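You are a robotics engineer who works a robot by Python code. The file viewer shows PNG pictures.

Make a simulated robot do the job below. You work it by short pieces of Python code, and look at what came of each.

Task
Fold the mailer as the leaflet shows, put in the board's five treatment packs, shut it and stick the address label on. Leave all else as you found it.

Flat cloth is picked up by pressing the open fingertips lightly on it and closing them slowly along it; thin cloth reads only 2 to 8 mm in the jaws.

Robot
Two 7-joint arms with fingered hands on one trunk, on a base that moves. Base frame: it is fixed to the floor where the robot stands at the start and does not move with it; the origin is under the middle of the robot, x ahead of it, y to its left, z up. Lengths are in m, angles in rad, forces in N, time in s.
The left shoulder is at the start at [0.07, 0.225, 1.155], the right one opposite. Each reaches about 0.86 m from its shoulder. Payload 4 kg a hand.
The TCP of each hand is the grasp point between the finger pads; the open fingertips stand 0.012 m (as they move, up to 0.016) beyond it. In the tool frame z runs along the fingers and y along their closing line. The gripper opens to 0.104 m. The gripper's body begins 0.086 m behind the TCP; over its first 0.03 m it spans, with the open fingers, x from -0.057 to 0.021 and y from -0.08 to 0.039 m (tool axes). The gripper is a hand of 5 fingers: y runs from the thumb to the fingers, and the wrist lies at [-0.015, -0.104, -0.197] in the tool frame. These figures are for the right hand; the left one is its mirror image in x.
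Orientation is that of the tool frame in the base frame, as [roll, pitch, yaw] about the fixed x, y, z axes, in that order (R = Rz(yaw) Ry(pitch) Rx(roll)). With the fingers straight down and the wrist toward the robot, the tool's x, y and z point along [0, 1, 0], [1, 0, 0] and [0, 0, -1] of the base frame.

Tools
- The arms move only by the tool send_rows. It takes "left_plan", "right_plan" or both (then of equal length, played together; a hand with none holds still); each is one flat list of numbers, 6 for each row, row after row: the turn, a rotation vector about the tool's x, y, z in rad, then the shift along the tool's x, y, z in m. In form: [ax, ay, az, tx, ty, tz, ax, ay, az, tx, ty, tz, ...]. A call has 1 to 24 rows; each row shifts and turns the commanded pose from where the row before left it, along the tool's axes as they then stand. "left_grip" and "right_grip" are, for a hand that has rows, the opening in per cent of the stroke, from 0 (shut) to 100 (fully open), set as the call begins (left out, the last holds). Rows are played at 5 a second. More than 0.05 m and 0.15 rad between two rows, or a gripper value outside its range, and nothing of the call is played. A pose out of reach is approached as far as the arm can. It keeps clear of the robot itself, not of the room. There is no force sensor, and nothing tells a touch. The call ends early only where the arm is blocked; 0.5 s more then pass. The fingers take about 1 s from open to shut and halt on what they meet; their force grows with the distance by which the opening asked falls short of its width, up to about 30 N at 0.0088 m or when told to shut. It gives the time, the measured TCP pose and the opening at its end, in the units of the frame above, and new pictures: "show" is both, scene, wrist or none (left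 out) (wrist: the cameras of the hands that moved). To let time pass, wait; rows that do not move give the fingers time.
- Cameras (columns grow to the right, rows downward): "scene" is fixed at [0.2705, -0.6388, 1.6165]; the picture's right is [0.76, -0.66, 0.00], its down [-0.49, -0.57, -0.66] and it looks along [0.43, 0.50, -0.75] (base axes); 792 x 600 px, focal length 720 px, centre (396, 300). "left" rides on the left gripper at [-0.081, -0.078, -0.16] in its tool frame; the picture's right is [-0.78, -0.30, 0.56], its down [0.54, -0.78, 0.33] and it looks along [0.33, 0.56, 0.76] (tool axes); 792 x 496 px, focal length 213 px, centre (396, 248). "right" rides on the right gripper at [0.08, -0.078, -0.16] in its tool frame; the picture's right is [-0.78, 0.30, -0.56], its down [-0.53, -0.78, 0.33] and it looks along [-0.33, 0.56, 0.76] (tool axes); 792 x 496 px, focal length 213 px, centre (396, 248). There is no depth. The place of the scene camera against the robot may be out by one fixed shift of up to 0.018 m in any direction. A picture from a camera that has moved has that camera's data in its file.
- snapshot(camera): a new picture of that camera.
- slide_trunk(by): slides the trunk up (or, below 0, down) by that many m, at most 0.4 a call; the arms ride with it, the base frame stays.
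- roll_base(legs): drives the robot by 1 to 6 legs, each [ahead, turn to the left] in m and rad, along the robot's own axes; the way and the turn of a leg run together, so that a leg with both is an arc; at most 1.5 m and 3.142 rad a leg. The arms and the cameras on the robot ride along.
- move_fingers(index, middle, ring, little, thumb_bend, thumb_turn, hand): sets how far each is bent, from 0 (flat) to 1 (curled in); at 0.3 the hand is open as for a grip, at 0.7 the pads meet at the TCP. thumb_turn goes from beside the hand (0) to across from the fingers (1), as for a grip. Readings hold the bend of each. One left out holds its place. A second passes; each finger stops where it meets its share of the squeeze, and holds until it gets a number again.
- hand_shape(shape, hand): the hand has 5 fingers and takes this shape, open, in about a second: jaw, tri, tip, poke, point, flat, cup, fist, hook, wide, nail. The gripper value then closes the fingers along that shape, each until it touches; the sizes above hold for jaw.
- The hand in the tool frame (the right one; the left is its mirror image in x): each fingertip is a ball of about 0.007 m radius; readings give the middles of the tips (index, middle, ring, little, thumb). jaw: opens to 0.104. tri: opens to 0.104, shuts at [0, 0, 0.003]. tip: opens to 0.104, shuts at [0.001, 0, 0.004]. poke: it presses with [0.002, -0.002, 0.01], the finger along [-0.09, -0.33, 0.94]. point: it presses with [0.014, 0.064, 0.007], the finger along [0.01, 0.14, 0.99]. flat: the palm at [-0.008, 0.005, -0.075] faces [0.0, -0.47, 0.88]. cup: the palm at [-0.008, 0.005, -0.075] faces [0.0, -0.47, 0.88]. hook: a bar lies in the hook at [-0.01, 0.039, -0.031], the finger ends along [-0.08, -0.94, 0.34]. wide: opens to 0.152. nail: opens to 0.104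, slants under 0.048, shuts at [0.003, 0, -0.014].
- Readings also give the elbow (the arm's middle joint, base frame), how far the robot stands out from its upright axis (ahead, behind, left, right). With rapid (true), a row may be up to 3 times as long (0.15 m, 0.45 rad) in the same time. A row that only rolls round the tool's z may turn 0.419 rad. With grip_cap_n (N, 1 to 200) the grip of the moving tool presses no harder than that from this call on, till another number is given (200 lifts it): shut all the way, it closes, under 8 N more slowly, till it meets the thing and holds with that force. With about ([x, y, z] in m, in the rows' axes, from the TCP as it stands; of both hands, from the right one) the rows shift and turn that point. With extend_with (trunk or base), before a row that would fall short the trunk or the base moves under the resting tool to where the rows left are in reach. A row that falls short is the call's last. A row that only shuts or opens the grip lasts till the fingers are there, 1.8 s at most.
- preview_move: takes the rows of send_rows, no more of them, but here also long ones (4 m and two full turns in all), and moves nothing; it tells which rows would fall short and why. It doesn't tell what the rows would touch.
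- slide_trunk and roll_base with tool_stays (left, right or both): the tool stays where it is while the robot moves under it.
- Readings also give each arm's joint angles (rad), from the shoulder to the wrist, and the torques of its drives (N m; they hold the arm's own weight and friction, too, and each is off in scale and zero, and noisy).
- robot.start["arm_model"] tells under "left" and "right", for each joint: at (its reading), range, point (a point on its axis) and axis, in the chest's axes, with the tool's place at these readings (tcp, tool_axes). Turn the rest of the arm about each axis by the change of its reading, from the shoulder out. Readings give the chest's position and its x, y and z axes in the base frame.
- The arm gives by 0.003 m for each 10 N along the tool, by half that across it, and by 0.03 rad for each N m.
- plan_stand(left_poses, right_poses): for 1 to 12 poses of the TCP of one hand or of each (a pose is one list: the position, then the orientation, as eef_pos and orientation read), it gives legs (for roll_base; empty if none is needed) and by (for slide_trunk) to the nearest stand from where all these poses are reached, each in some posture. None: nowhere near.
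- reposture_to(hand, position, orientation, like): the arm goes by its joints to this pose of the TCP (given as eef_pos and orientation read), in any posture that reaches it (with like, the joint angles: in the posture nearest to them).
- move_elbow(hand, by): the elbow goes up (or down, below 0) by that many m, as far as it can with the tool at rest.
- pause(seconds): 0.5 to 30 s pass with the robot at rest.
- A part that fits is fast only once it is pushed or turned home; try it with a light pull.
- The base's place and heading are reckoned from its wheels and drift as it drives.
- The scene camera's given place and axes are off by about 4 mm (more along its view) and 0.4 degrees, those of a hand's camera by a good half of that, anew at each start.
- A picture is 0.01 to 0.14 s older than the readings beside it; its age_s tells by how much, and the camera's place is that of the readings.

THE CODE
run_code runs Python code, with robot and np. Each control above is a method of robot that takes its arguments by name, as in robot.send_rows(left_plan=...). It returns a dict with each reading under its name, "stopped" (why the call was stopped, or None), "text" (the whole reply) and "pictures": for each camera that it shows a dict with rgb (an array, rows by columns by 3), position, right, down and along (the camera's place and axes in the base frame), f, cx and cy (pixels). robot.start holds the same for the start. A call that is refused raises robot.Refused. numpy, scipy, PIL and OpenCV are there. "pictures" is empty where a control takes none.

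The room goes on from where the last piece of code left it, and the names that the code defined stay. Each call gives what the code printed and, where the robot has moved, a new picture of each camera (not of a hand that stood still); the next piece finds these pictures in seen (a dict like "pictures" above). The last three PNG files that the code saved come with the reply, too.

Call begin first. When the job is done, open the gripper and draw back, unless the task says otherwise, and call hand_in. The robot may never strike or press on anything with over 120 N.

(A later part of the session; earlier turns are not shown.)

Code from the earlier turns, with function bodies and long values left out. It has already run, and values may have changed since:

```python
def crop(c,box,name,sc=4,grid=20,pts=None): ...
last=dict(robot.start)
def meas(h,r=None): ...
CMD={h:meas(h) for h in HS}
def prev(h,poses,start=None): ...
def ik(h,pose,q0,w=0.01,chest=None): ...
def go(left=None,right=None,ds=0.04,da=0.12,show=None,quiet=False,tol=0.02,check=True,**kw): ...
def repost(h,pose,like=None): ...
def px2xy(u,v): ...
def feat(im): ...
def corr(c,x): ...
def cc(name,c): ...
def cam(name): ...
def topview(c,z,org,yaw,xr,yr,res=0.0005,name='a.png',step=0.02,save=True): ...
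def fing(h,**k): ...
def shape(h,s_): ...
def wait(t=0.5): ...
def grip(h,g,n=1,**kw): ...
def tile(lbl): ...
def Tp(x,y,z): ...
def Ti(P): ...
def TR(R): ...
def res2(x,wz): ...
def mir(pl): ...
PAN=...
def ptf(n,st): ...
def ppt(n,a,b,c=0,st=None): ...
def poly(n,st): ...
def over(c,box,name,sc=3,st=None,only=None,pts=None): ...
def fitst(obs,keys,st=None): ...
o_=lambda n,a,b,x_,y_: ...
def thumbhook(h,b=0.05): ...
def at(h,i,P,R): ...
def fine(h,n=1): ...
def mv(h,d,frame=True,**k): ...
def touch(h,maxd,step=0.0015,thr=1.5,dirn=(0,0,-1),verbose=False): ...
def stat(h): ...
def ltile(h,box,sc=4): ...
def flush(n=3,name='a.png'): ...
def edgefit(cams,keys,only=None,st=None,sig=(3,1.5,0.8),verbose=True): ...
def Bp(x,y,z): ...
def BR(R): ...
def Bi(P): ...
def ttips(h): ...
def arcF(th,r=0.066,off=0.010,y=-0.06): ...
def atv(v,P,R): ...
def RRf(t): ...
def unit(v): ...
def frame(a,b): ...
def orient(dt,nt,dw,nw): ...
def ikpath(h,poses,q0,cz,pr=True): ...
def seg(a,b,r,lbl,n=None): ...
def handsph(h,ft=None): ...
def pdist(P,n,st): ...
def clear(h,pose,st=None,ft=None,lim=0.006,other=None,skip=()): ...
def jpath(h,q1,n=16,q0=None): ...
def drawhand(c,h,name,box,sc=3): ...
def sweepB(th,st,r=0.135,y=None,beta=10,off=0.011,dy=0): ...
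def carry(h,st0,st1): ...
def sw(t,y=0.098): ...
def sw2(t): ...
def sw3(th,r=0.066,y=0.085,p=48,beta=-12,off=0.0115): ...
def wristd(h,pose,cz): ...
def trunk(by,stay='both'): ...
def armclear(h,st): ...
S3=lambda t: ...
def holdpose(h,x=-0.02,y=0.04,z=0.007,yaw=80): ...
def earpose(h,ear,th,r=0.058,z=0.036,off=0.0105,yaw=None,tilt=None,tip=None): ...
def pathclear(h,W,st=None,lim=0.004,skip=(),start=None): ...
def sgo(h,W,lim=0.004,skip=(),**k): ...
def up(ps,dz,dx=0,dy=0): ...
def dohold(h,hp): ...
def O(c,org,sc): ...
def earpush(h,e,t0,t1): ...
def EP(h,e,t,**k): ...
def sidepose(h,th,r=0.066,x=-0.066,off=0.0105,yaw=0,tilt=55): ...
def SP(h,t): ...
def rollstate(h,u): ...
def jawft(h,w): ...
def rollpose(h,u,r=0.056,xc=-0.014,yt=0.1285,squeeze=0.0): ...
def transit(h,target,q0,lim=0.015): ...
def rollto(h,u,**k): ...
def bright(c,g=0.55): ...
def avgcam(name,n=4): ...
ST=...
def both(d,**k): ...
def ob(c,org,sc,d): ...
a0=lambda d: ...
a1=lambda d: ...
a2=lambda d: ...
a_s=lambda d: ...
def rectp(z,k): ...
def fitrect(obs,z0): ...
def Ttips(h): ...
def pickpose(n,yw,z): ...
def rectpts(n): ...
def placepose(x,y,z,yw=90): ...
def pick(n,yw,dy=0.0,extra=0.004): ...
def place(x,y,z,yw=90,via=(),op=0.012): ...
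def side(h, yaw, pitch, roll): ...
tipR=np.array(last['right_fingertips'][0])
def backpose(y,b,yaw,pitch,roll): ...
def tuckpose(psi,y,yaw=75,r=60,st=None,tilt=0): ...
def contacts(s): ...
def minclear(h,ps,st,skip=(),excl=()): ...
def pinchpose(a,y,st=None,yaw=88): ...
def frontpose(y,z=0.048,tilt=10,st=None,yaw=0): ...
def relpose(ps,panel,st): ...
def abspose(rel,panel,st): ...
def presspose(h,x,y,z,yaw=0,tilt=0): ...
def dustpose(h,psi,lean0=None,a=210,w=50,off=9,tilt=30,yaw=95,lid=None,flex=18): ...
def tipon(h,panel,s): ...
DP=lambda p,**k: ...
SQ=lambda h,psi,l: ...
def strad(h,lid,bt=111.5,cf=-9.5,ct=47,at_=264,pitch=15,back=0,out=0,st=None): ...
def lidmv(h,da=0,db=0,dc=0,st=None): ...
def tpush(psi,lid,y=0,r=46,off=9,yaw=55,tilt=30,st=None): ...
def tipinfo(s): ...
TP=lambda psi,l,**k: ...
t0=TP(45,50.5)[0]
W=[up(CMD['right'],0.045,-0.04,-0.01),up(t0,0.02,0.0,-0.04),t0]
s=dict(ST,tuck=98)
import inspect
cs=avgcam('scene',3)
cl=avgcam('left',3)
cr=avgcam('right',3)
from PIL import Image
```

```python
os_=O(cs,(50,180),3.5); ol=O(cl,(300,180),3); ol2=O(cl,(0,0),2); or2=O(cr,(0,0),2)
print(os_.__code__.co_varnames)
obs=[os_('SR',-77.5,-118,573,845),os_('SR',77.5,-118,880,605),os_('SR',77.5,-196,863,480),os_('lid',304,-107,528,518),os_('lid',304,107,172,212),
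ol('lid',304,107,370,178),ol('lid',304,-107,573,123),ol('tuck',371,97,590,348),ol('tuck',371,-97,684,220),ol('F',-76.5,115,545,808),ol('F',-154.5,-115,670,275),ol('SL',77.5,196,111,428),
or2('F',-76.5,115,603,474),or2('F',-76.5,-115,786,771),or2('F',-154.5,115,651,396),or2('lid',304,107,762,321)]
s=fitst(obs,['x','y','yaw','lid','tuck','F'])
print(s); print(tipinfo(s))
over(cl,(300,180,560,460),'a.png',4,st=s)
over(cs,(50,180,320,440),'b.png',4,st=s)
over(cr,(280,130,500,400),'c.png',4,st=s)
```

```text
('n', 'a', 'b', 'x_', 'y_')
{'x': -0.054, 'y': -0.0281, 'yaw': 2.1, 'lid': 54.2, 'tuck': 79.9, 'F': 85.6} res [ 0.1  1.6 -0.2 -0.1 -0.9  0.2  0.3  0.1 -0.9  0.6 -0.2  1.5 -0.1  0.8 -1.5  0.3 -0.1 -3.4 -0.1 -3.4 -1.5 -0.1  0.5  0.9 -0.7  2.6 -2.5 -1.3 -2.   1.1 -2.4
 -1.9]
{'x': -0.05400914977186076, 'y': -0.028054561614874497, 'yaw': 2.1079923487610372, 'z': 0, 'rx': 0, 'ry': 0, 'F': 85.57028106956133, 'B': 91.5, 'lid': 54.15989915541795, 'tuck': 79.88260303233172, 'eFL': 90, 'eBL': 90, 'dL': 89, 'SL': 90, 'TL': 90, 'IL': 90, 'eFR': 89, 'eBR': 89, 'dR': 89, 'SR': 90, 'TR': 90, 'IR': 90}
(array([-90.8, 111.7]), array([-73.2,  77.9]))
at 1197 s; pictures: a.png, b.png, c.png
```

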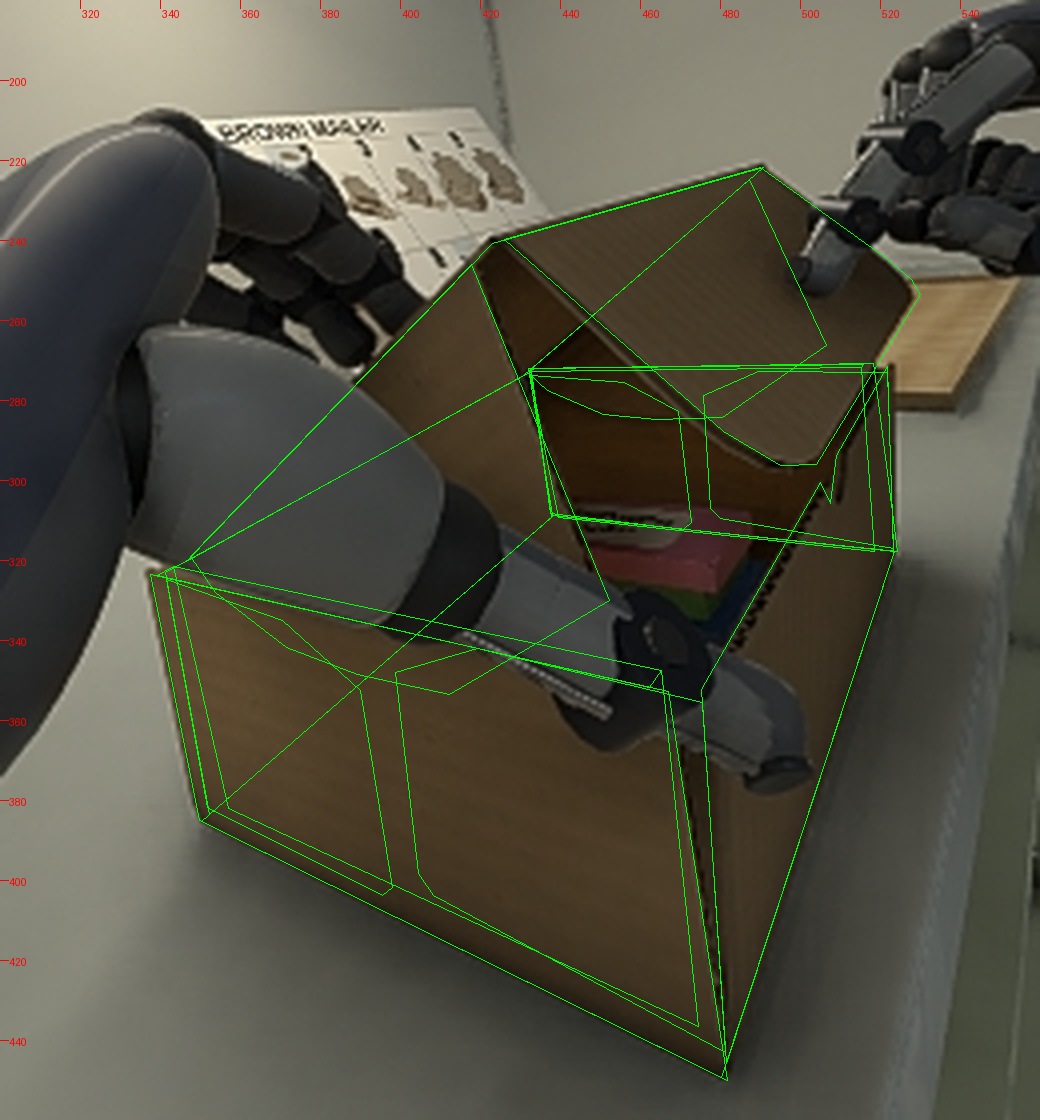

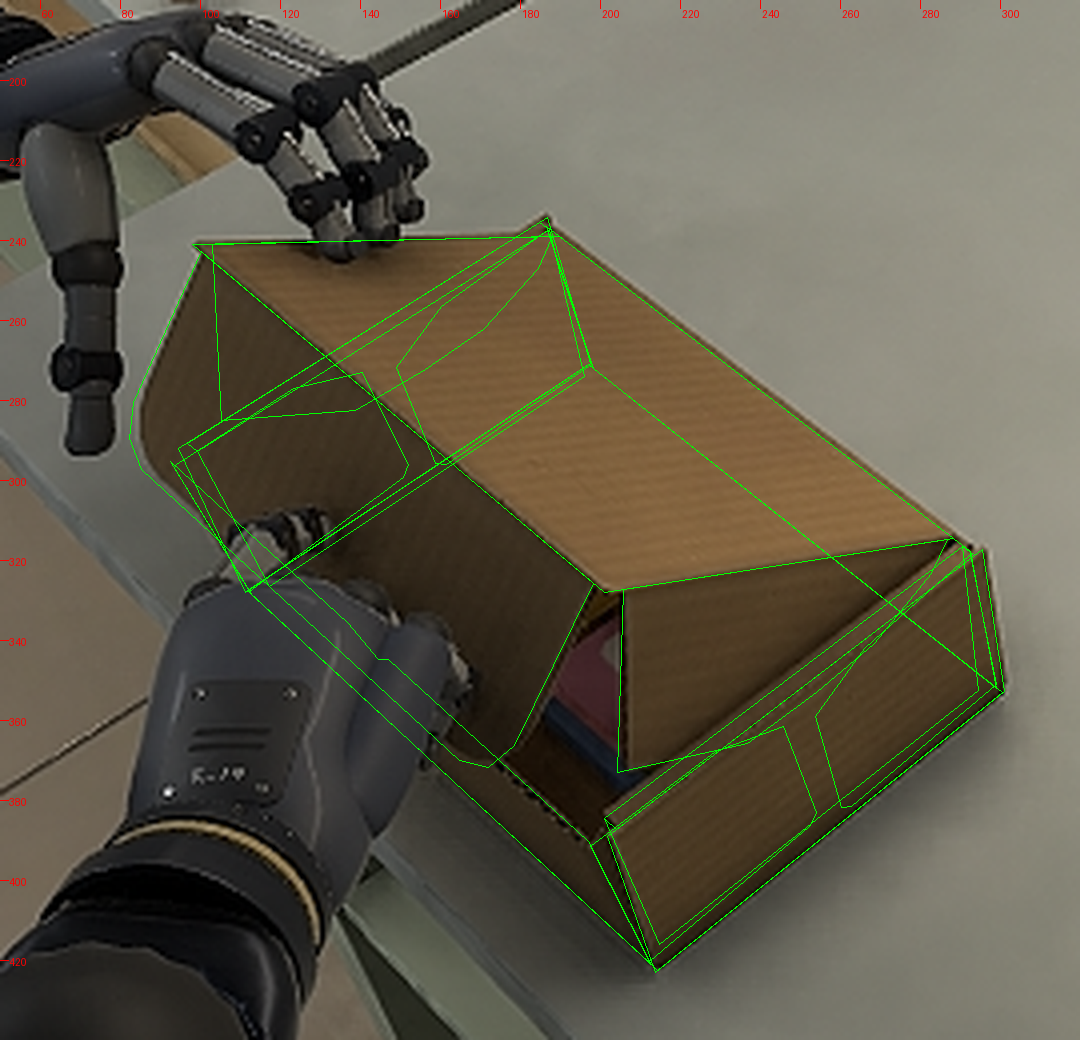

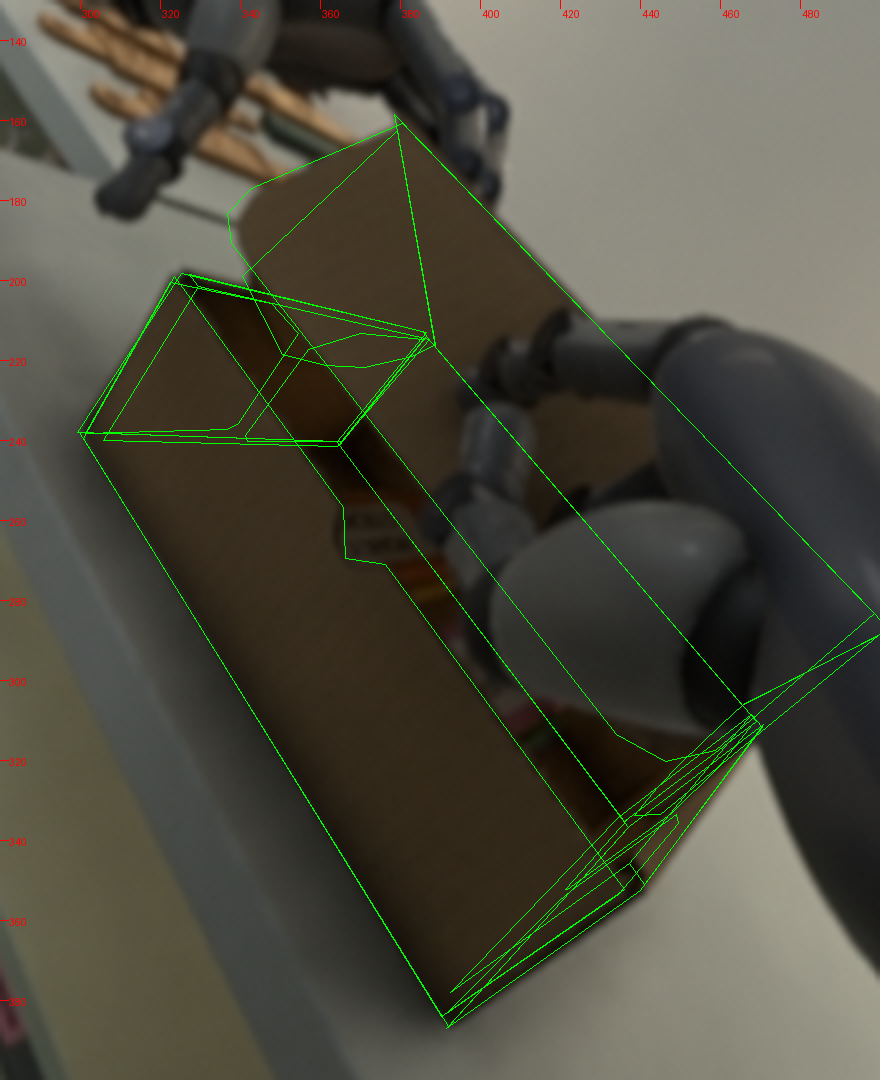

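```python
ST.update(s)
print(tipinfo(ST))
print('left on lid\n',tipon('left','lid',ST))
print('right on tuck\n',tipon('right','tuck',ST))
print(ttips('left')); print(ttips('right'))
for h in ['left','right']:
    print(h,'clear',clear(h,meas(h),lim=0.012))
    print(np.round(last[h+'_joint angles'],2) if h+'_joint angles' in last else [k for k in last if h in k])
print(last.keys())
ps,st_=tpush(100,50.5,yaw=45,tilt=30)
print(ps)
print(np.round(Bi(ppt('lid',250,0,10,st=ST))*1000),np.round(Bi(ppt('lid',250,0,-10,st=ST))*1000))
```

```text
(array([-100.9,  111.7]), array([-81. ,  77.9]))
left on lid
 [262.   93.3  -9.3]
right on tuck
 [350.1   2.1  -5.9]
[[ -9.4  93.3 146.1]
 [  4.7  98.3 140. ]
 [ 18.8 104.6 135.7]
 [ 32.8 118.4 137. ]
 [-97.6 137.6  89.2]]
[[ -85.8    2.1  133.3]
 [-135.8  -76.   146.8]
 [-127.9  -90.9  151.9]
 [-121.8 -101.9  154.8]
 [-118.8  -23.4  140.2]]
left clear {'index/lid': 5, 'index_tip/lid': 0, 'middle/lid': 9, 'middle_tip/lid': 3, 'ring_tip/lid': 7, 'index/dL': 10, 'index_tip/dL': 10, 'middle_tip/dL': 8, 'ring_tip/dL': 10}
[-0.01  0.63 -0.35  1.64  2.44 -0.78 -1.43]
right clear {'index/tuck': 3, 'index_tip/tuck': -4, 'ring/tuck': 12}
[-0.14  0.65 -0.58  2.23  0.57 -0.53 -0.13]
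dict_keys(['stopped', 'text', 'clock', 'left_eef_pos', 'left_orientation', 'left_gripper_width', 'left_shape', 'left_bend', 'left_fingertips', 'left_joint angles', 'left_joint torques', 'left_elbow', 'right_eef_pos', 'right_orientation', 'right_gripper_width', 'right_shape', 'right_bend', 'right_fingertips', 'right_joint angles', 'right_joint torques', 'right_elbow', 'trunk travel left (down, up)', 'robot x, y, heading', 'stands out', 'chest position', 'chest axes', 'pictures', 'arm_model', "left joints allow a turn about the tool's z of", "right joints allow a turn about the tool's z of", 'right hand out of reach, approached as far as the arm can'])
(array([ 0.3954, -0.0472,  0.9026]), array([[-0.7882,  0.5329,  0.3077],
       [ 0.6154,  0.6826,  0.3941],
       [ 0.    ,  0.5   , -0.866 ]]))
[-10.   0. 123.] [  1.   0. 140.]
at 1197 s; pictures: none, as the robot has not moved
```

```python
p1=lidmv('left',-35,-3,-1)
print(p1, CMD['left'])
print(clear('left',p1,lim=0.015))
print(prev('left',[p1]))
```

```text
(array([0.4872, 0.1195, 0.908 ]), array([[ 0.8116,  0.5577,  0.1739],
       [ 0.4009, -0.3151, -0.8603],
       [-0.425 ,  0.7679, -0.4793]])) (array([0.4576, 0.1189, 0.9269]), array([[ 0.8116,  0.5577,  0.1739],
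       [ 0.4009, -0.3151, -0.8603],
       [-0.425 ,  0.7679, -0.4793]]))
{'index/lid': 8, 'index_tip/lid': 3, 'middle/lid': 12, 'middle_tip/lid': 6, 'ring_tip/lid': 10, 'thumb_tip/eFL': 9, 'index/dL': 14, 'index_tip/dL': 14, 'middle_tip/dL': 13, 'ring_tip/dL': 14, 'thumb/SL': 12, 'thumb_tip/SL': 6, 'thumb/TL': 15, 'thumb_tip/TL': 9, 'thumb_tip/IL': 15}
every row is in reach
left fingertips at the last pose, as now bent (base frame): [[0.5, 0.106, 0.928], [0.514, 0.112, 0.922], [0.527, 0.121, 0.917], [0.538, 0.137, 0.919], [0.408, 0.14, 0.871]]
at 1197 s; pictures: scene
```

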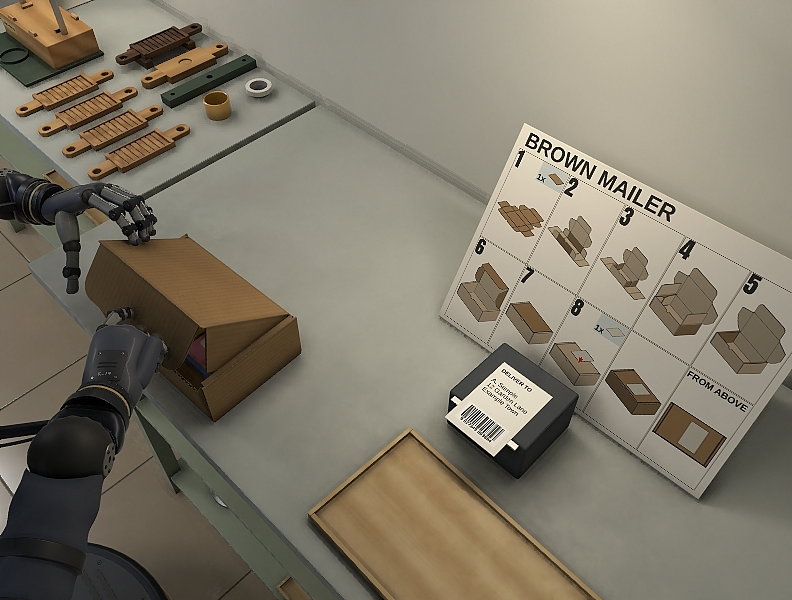

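```python
def alltips(h,panel,s):
    P,R=meas(h); out=[]
    Rp,op=None,None
    o=ppt(panel,0,0,0,st=s); ea=unit(ppt(panel,100,0,0,st=s)-o); eb=unit(ppt(panel,0,100,0,st=s)-o); ec=unit(ppt(panel,0,0,100,st=s)-o)
    for t in np.array(last[h+'_fingertips']):
        w=P+R@t-o
        out.append([w@ea,w@eb,w@ec])
    return np.round(np.array(out)*1000,1)
print(alltips('left','lid',ST))
go(left=lidmv('left',-35,-1,0),ds=0.008,quiet=True); wait(0.6)
print(alltips('left','lid',ST)); stat('left'); stat('right')
```

```text
[[262.   93.3  -9.3]
 [246.8  98.3 -12.3]
 [232.8 104.6 -16.7]
 [222.  118.4 -25.7]
 [302.7 137.6  87.4]]
[[226.2  92.9  -8.9]
 [211.1  98.  -11.8]
 [197.1 104.3 -16.2]
 [186.2 118.  -25.2]
 [266.8 137.1  88. ]]
left tips [[19.8, 92.9, 125.5], [-68.3, 137.1, 68.4]] err [ 0.9  1.2 -3.8] [ 0.1 -0.2 -0.1] tq [8.66, 6.85, 3.49, 6.06, 0.42, -0.09, -0.02]
right tips [[-87.6, 1.2, 133.3], [-118.8, -23.4, 140.2]] err [-1.6  0.  -0.5] [ 0.4 -0.1  0.6] tq [4.82, 3.46, 2.13, 4.21, -0.21, 0.62, -0.07]
at 1199 s; pictures: scene, left
```

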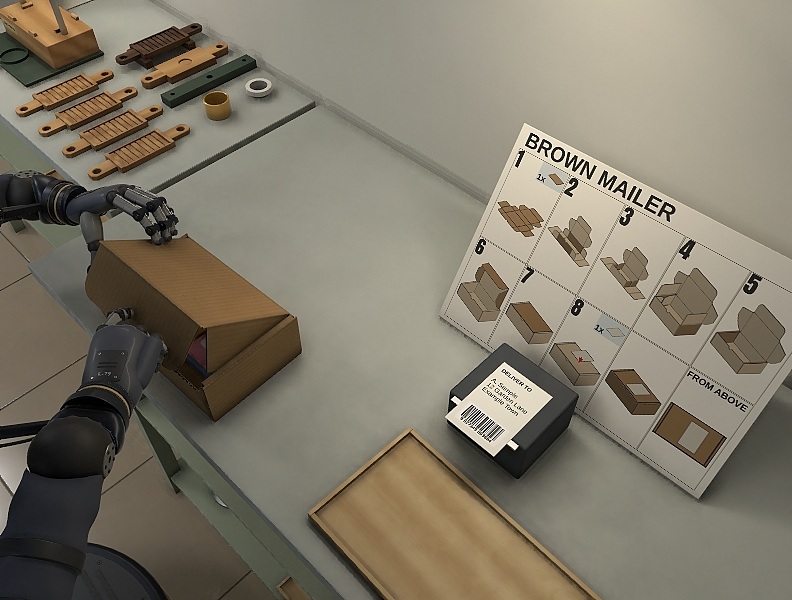

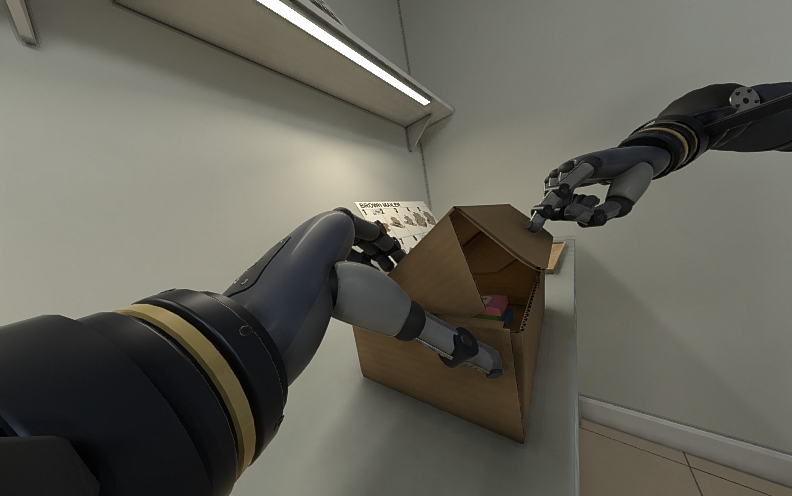

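```python
def TQ(psi,lid,r=62,y=70,off=9): return tpush(psi,lid,y=y,r=r,off=off,yaw=45,tilt=30)
for a in [(50,54,62),(60,54,62),(80,55,62),(95,56,60),(105,57.5,58),(105,61,54),(105,64,47)]:
    ps,s_=TQ(*a)
    print(a,np.round(Bi(ps[0]+ps[1]@tipR)*1000),tipinfo(s_),clear('right',ps,st=s_,lim=0.014,other=meas('left')) , round(wristd('right',ps,last['chest position'][2]),3))
print(last['right_fingertips'][0],tipR)
W=[TQ(p,54.2,r=46,y=2)[0] for p in (80,70,60,50,42)]
print(prev('right',W+[TQ(42,54.2)[0],TQ(60,54.2)[0],TQ(105,57.5,58)[0],TQ(105,64,47)[0]]))
```

```text
Traceback (most recent call last):
  File "code166", line 5, in <module>
    print(a,np.round(Bi(ps[0]+ps[1]@tipR)*1000),tipinfo(s_),clear('right',ps,st=s_,lim=0.014,other=meas('left')) , round(wristd('right',ps,last['chest position'][2]),3))
                                                            ~~~~~^^^^^^^^^^^^^^^^^^^^^^^^^^^^^^^^^^^^^^^^^^^^^^^
  File "code35", line 37, in clear
    h2='left' if h=='right' else 'right'; C2,r2,lb2=handsph(h2,other[1] if len(other)>1 else None); P2=other[0][0]+C2@other[0][1].T
                                                    ~~~~~~~^^^^^^^^^^^^^^^^^^^^^^^^^^^^^^^^^^^^^^^
  File "code35", line 11, in handsph
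    d=ft[i]-MCP[i]; L_=np.linalg.norm(d); a,b=LEN[i]
      ~~^^^
IndexError: index 3 is out of bounds for axis 0 with size 3
at 1199 s; pictures: none, as the robot has not moved
```

```python
for a in [(50,54,62),(60,54,62),(80,55,62),(95,56,60),(105,57.5,58),(105,61,54),(105,64,47)]:
    ps,s_=TQ(*a)
    print(a,np.round(Bi(ps[0]+ps[1]@tipR)*1000),tipinfo(s_),clear('right',ps,st=s_,lim=0.014,other=(meas('left'),)) , round(wristd('right',ps,last['chest position'][2]),3))
print(last['right_fingertips'][0],tipR)
W=[TQ(p,54.2,r=46,y=2)[0] for p in (80,70,60,50,42)]
print(prev('right',W+[TQ(42,54.2)[0],TQ(60,54.2)[0],TQ(105,57.5,58)[0],TQ(105,64,47)[0]]))
```

```text
(50, 54, 62) [-111.   70.  155.] (array([-118.9,  144.6]), array([-81. ,  77.9])) {'index/tuck': 7, 'index_tip/tuck': 0, 'middle/tuck': 12, 'ring/tuck': 10, 'little/tuck': 14} 0.296
(60, 54, 62) [-109.   70.  144.] (array([-114.8,  132.8]), array([-81. ,  77.9])) {'index/tuck': 8, 'index_tip/tuck': 0, 'middle/tuck': 14, 'ring/tuck': 11} 0.306
(80, 55, 62) [-100.   70.  121.] (array([-101.3,  109.1]), array([-81. ,  77.9])) {'index/tuck': 8, 'index_tip/tuck': 1, 'ring/tuck': 14} 0.329
(95, 56, 60) [-88.  70. 109.] (array([-86.6,  94.9]), array([-81. ,  77.9])) {'index/tuck': 7, 'index_tip/tuck': 1} 0.345
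(105, 57.5, 58) [-79.  70. 101.] (array([-75.4,  85.9]), array([-81. ,  77.9])) {'index/tuck': 6, 'index_tip/tuck': 1, 'ring/tuck': 14, 'little/tuck': 12} 0.357
(105, 61, 54) [-79.  70.  96.] (array([-75.6,  76.8]), array([-81. ,  77.9])) {'index_tip/F': 11, 'index/tuck': 6, 'index_tip/tuck': 1, 'ring/tuck': 13, 'little/tuck': 11} 0.361
(105, 64, 47) [-79.  70.  95.] (array([-75.4,  68.9]), array([-81. ,  77.9])) {'index_tip/F': 10, 'index/tuck': 5, 'index_tip/tuck': 1, 'ring/tuck': 13, 'little/tuck': 11} 0.362
[0.0148, 0.0615, -0.0006] [0.0139 0.0633 0.0004]
every row is in reach
right fingertips at the last pose, as now bent (base frame): [[0.402, 0.072, 0.894], [0.366, -0.012, 0.909], [0.376, -0.025, 0.913], [0.383, -0.035, 0.916], [0.374, 0.043, 0.902]]
at 1199 s; pictures: scene
```

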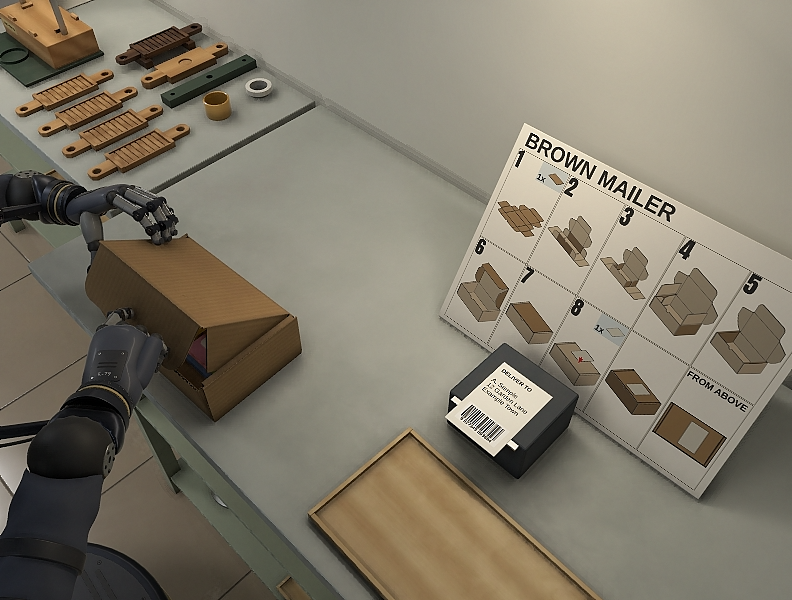

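```python
go(right=W,ds=0.008,quiet=True); wait(0.6)
stat('left'); stat('right')
go(right=[TQ(42,54.2)[0]],ds=0.02,quiet=True); wait(0.6)
stat('right')
cl=avgcam('left',2); cs=avgcam('scene',2)
s1=dict(ST); s1['tuck']=58
over(cl,(340,180,620,460),'a.png',4,st=s1)
over(cs,(50,180,320,440),'b.png',4,st=s1)
```

```text
left tips [[21.5, 93.2, 124.2], [-66.7, 137.5, 67.3]] err [ 2.6  1.6 -5.1] [ 0.2 -0.2 -0.1] tq [8.56, 5.94, 2.93, 5.97, 0.48, -0.26, -0.03]
right tips [[-99.8, 0.3, 165.4], [-131.6, -25.9, 172.3]] err [-2.8 -1.4  0.3] [ 0.3 -0.1  0.1] tq [4.89, 3.44, 1.61, 4.91, 0.04, 0.87, -0.07]
right tips [[-114.2, 67.2, 164.2], [-146.0, 40.9, 171.2]] err [-1.2 -2.4  1.3] [ 0.4 -0.1  0.2] tq [4.18, 1.16, 0.28, 5.19, 0.05, 0.88, -0.06]
at 1204 s; pictures: scene, right, a.png, b.png
```

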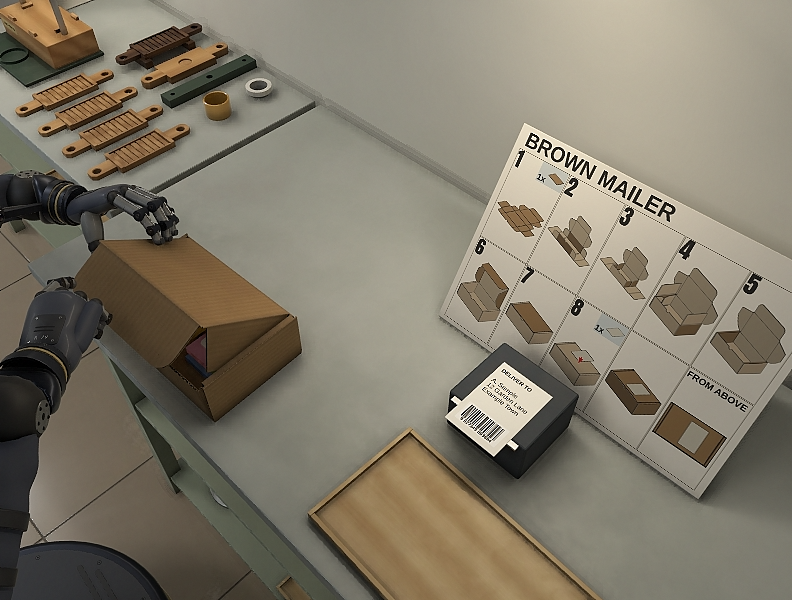

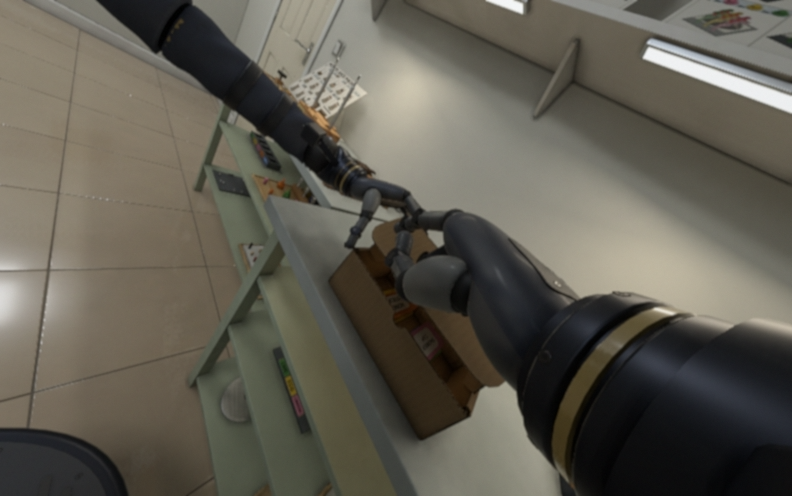

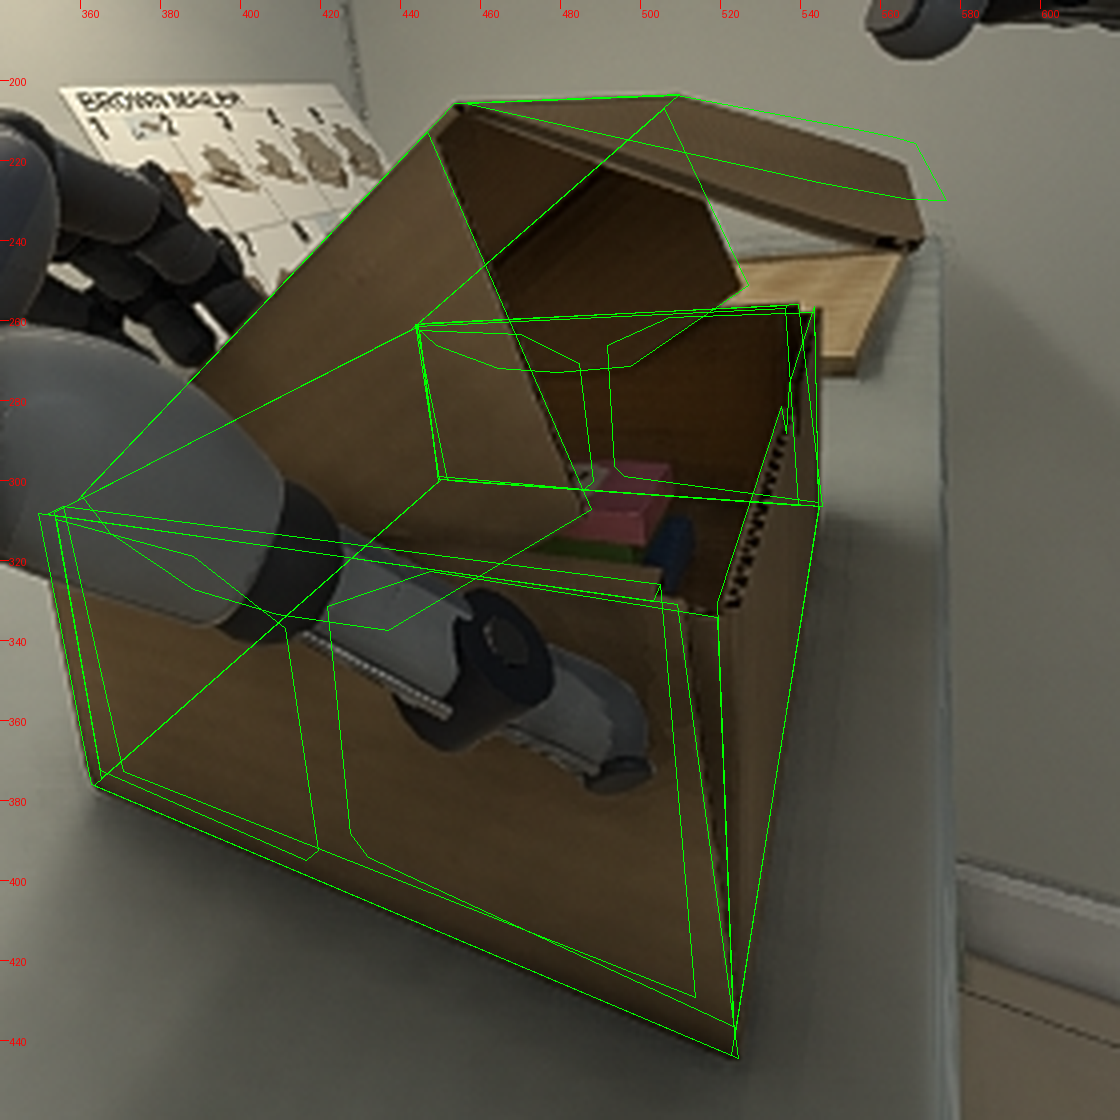

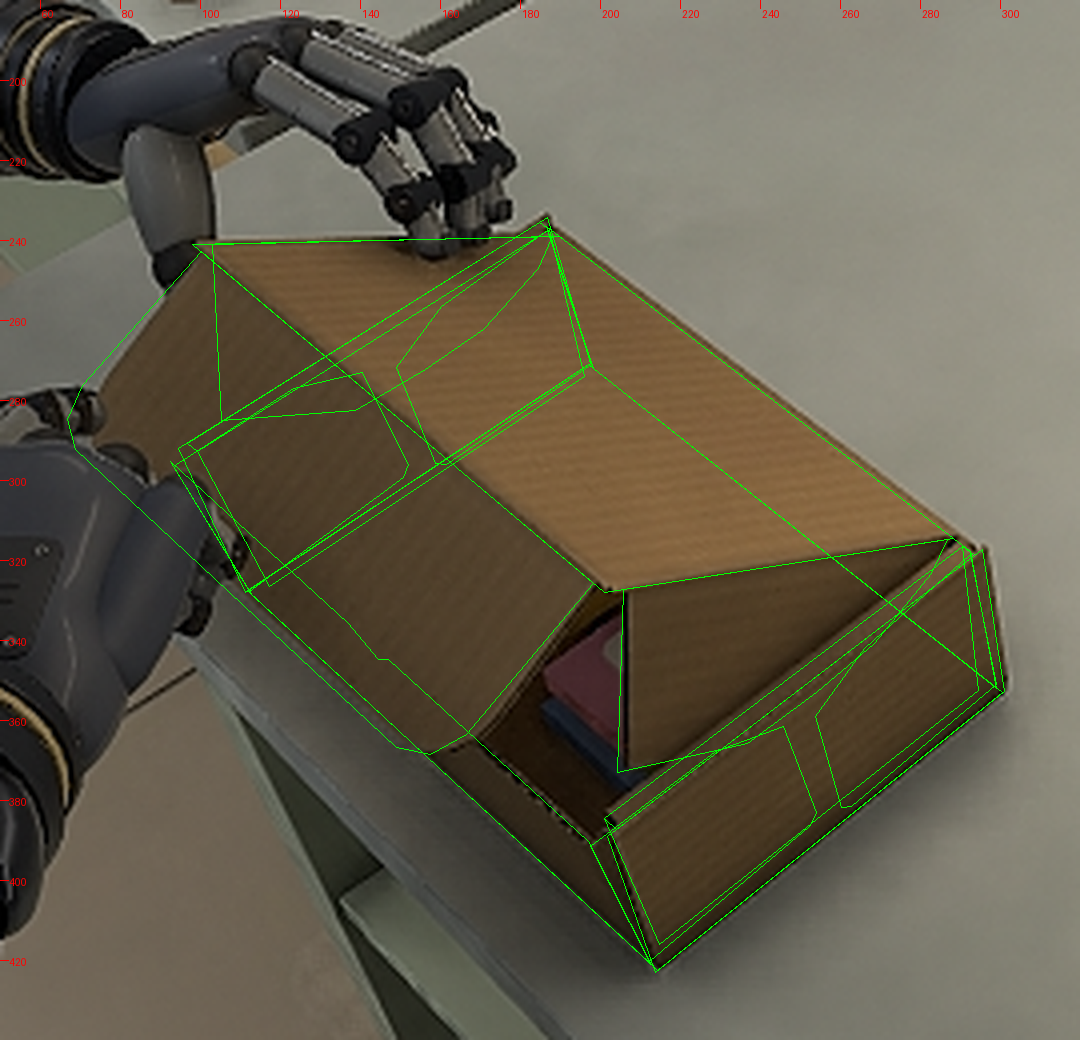

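```python
L0=(CMD['left'][0].copy(),CMD['left'][1].copy())
nl=unit(ppt('lid',226,0,100,st=ST)-ppt('lid',226,0,0,st=ST))
def LP(dc): return (L0[0]+nl*dc/1000,L0[1])
go(right=[TQ(55,54.2,64)[0]],left=[LP(1)],ds=0.01,quiet=True); wait(0.5)
seq=[(63,54.5,64,1.8),(70,54.8,63,2.4),(77,55.1,62.5,3),(84,55.5,62,3.6),(90,55.8,61,4.2)]
go(right=[TQ(a,b,r)[0] for a,b,r,_ in seq],left=[LP(d) for *_,d in seq],ds=0.01,quiet=True); wait(0.6)
stat('left'); stat('right'); print(last['left_fingertips'][:2],last['right_fingertips'][0])
cl=avgcam('left',2); cs=avgcam('scene',2)
s1=dict(ST); s1['tuck']=88; s1['lid']=55.8
over(cl,(340,180,620,460),'a.png',4,st=s1)
over(cs,(50,180,320,440),'b.png',4,st=s1)
```

```text
left tips [[17.4, 91.4, 123.6], [-70.1, 136.2, 65.4]] err [ 1.6  0.4 -3.5] [ 0.2 -0.2  0. ] tq [7.9, 5.88, 3.15, 5.48, 0.38, -0.42, -0.02]
right tips [[-94.6, 69.5, 111.0], [-126.3, 43.2, 118.0]] err [-1.4 -0.2 -1.2] [ 0.3 -0.1  0.2] tq [5.36, 0.95, 1.1, 5.32, -0.13, 0.79, -0.08]
[[-0.0068, 0.0296, 0.0036], [0.0108, 0.0293, 0.0031]] [0.0141, 0.0627, 0.0001]
at 1207 s; pictures: scene, right, left, a.png, b.png
```

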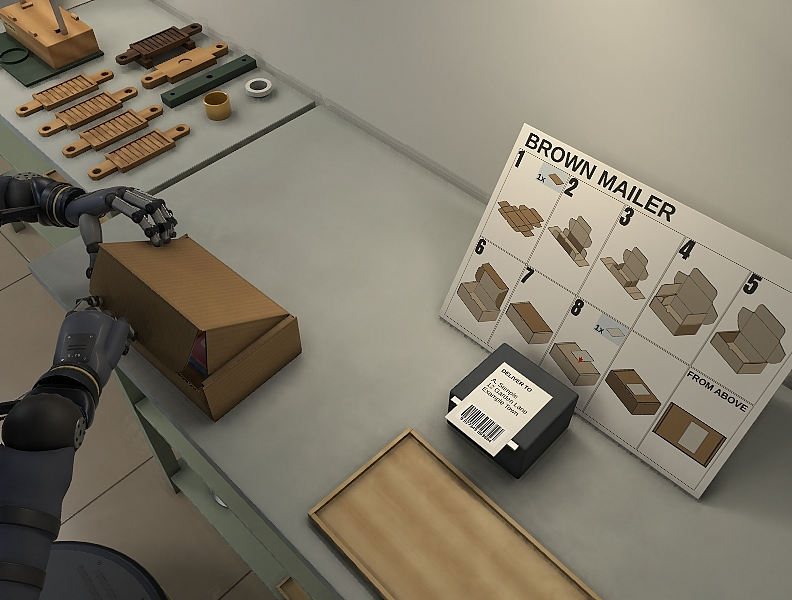

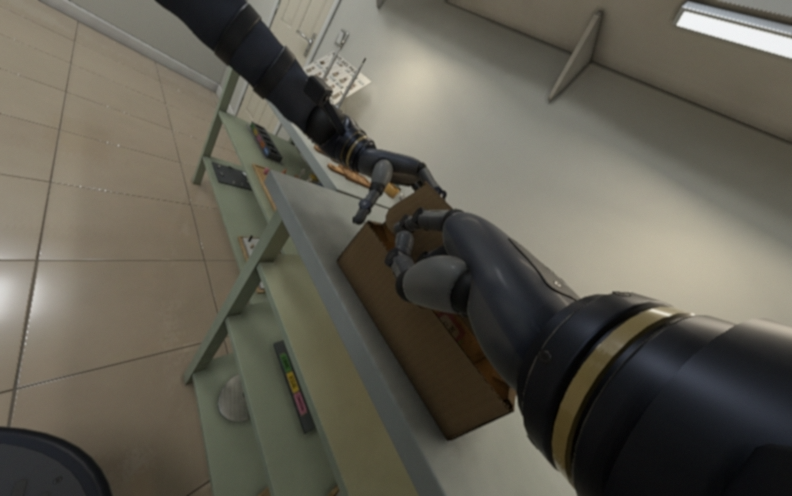

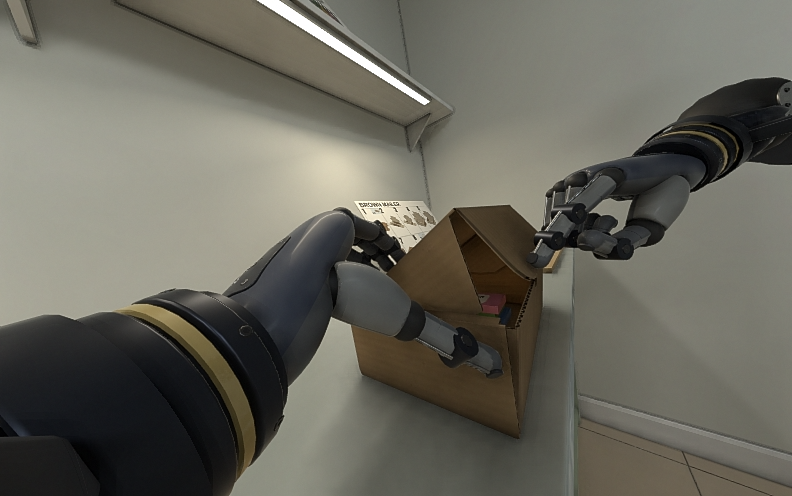

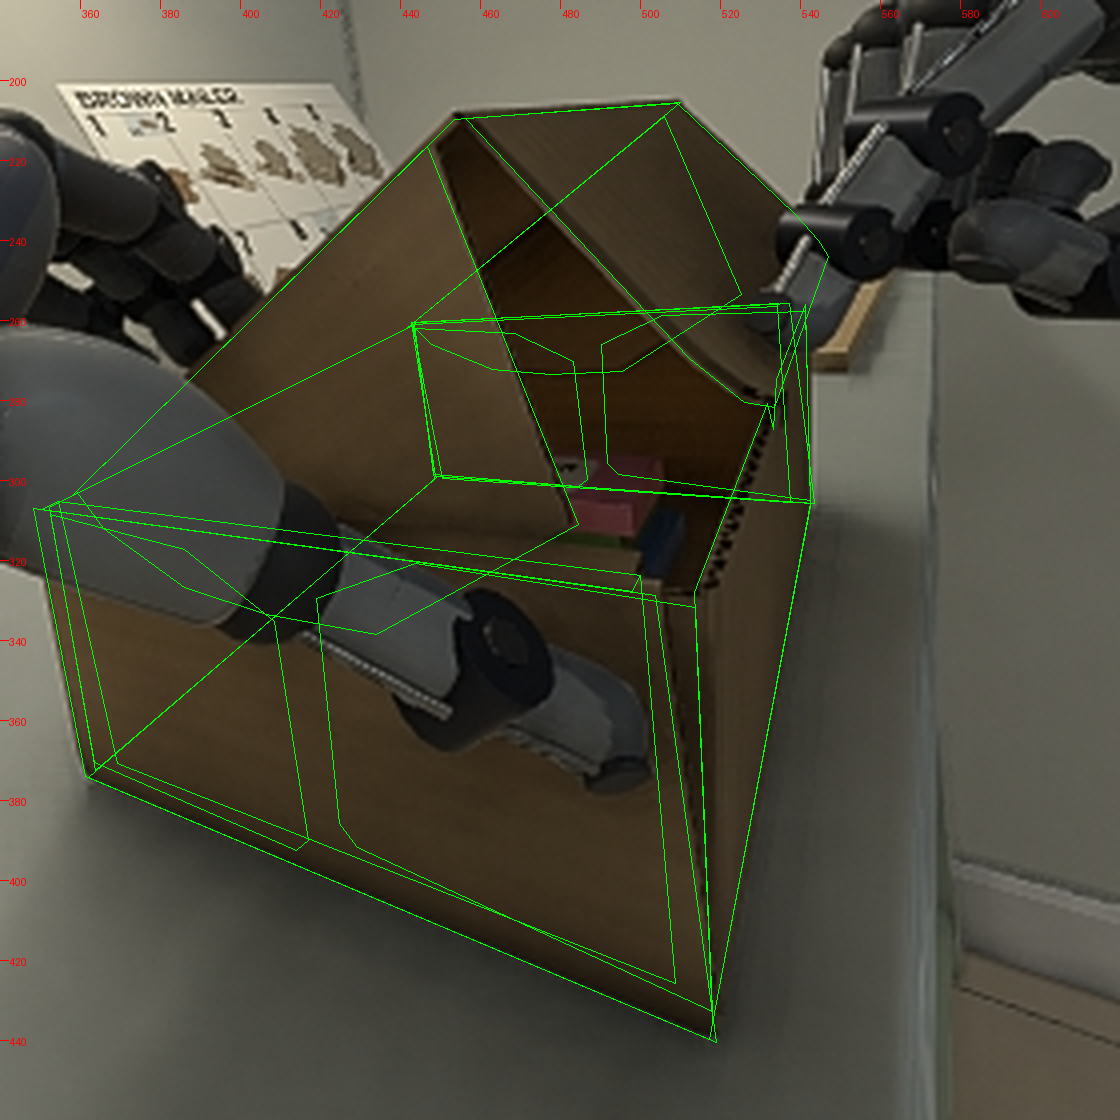

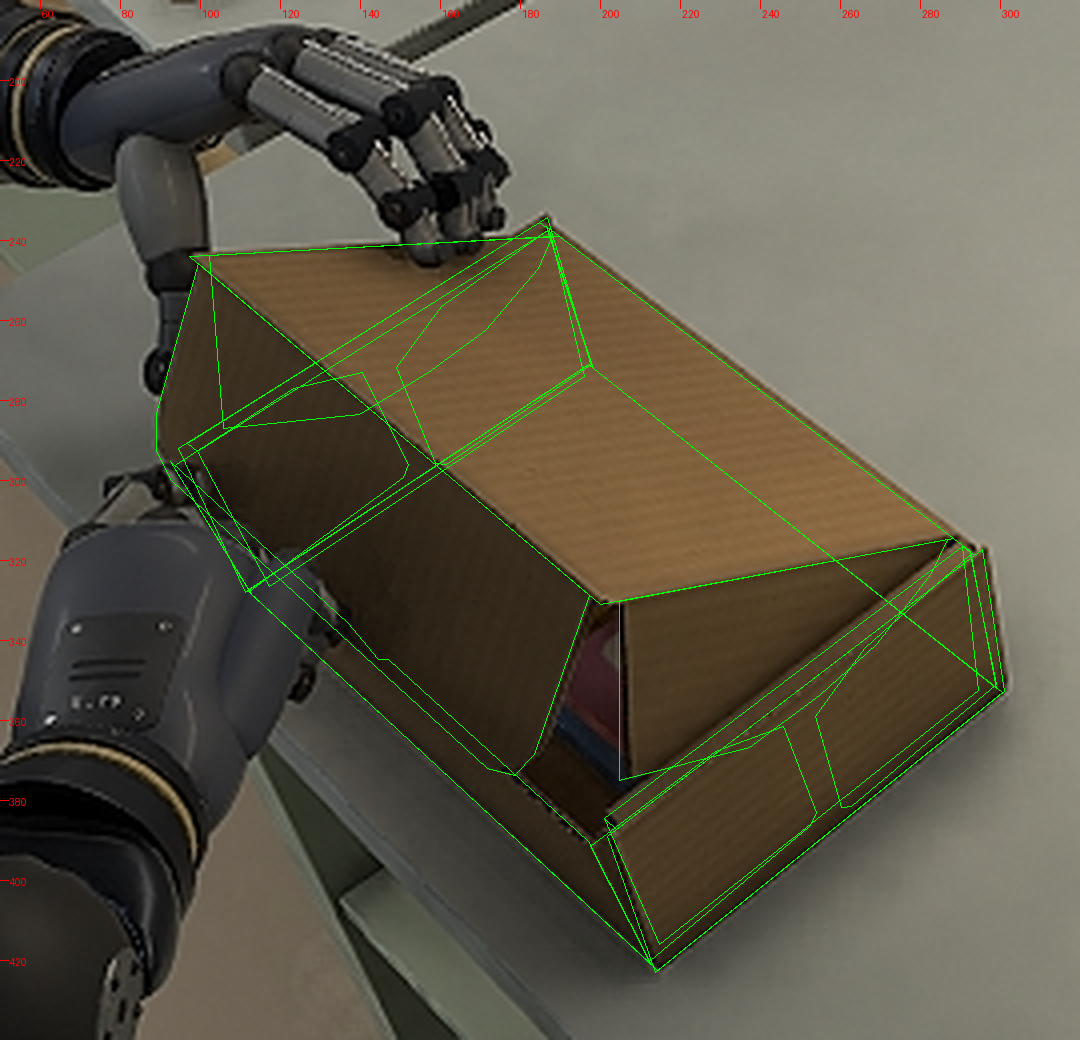

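```python
seq=[(95,56.1,60.3,4.8),(99,56.5,59.6,5.4),(103,56.9,59,6.0),(107,57.3,58,6.6)]
go(right=[TQ(a,b,r)[0] for a,b,r,_ in seq],left=[LP(d) for *_,d in seq],ds=0.01,quiet=True); wait(0.6)
stat('left'); stat('right'); print(last['left_fingertips'][:2],last['right_fingertips'][0])
cl=avgcam('left',2); cs=avgcam('scene',2)
s1=dict(ST); s1['tuck']=104; s1['lid']=57.3
over(cl,(340,180,620,460),'a.png',4,st=s1)
over(cs,(50,180,320,440),'b.png',4,st=s1)
crop(cl,(440,220,580,360),'c.png',7)
```

```text
left tips [[15.9, 90.7, 123.7], [-71.6, 135.8, 65.5]] err [ 1.5 -0.2 -1.4] [ 0.1 -0.1 -0.1] tq [7.82, 5.57, 2.83, 6.15, 0.32, -0.43, -0.15]
right tips [[-79.4, 66.4, 100.5], [-110.0, 42.2, 108.0]] err [-0.4 -1.2 -0.4] [ 0.2 -0.3  0.4] tq [5.71, 0.97, 1.89, 4.95, -0.23, 0.99, -0.02]
[[-0.0068, 0.0296, 0.0036], [0.0108, 0.0293, 0.0031]] [0.0133, 0.0604, -0.0006]
at 1209 s; pictures: scene, right, a.png, b.png, c.png
```

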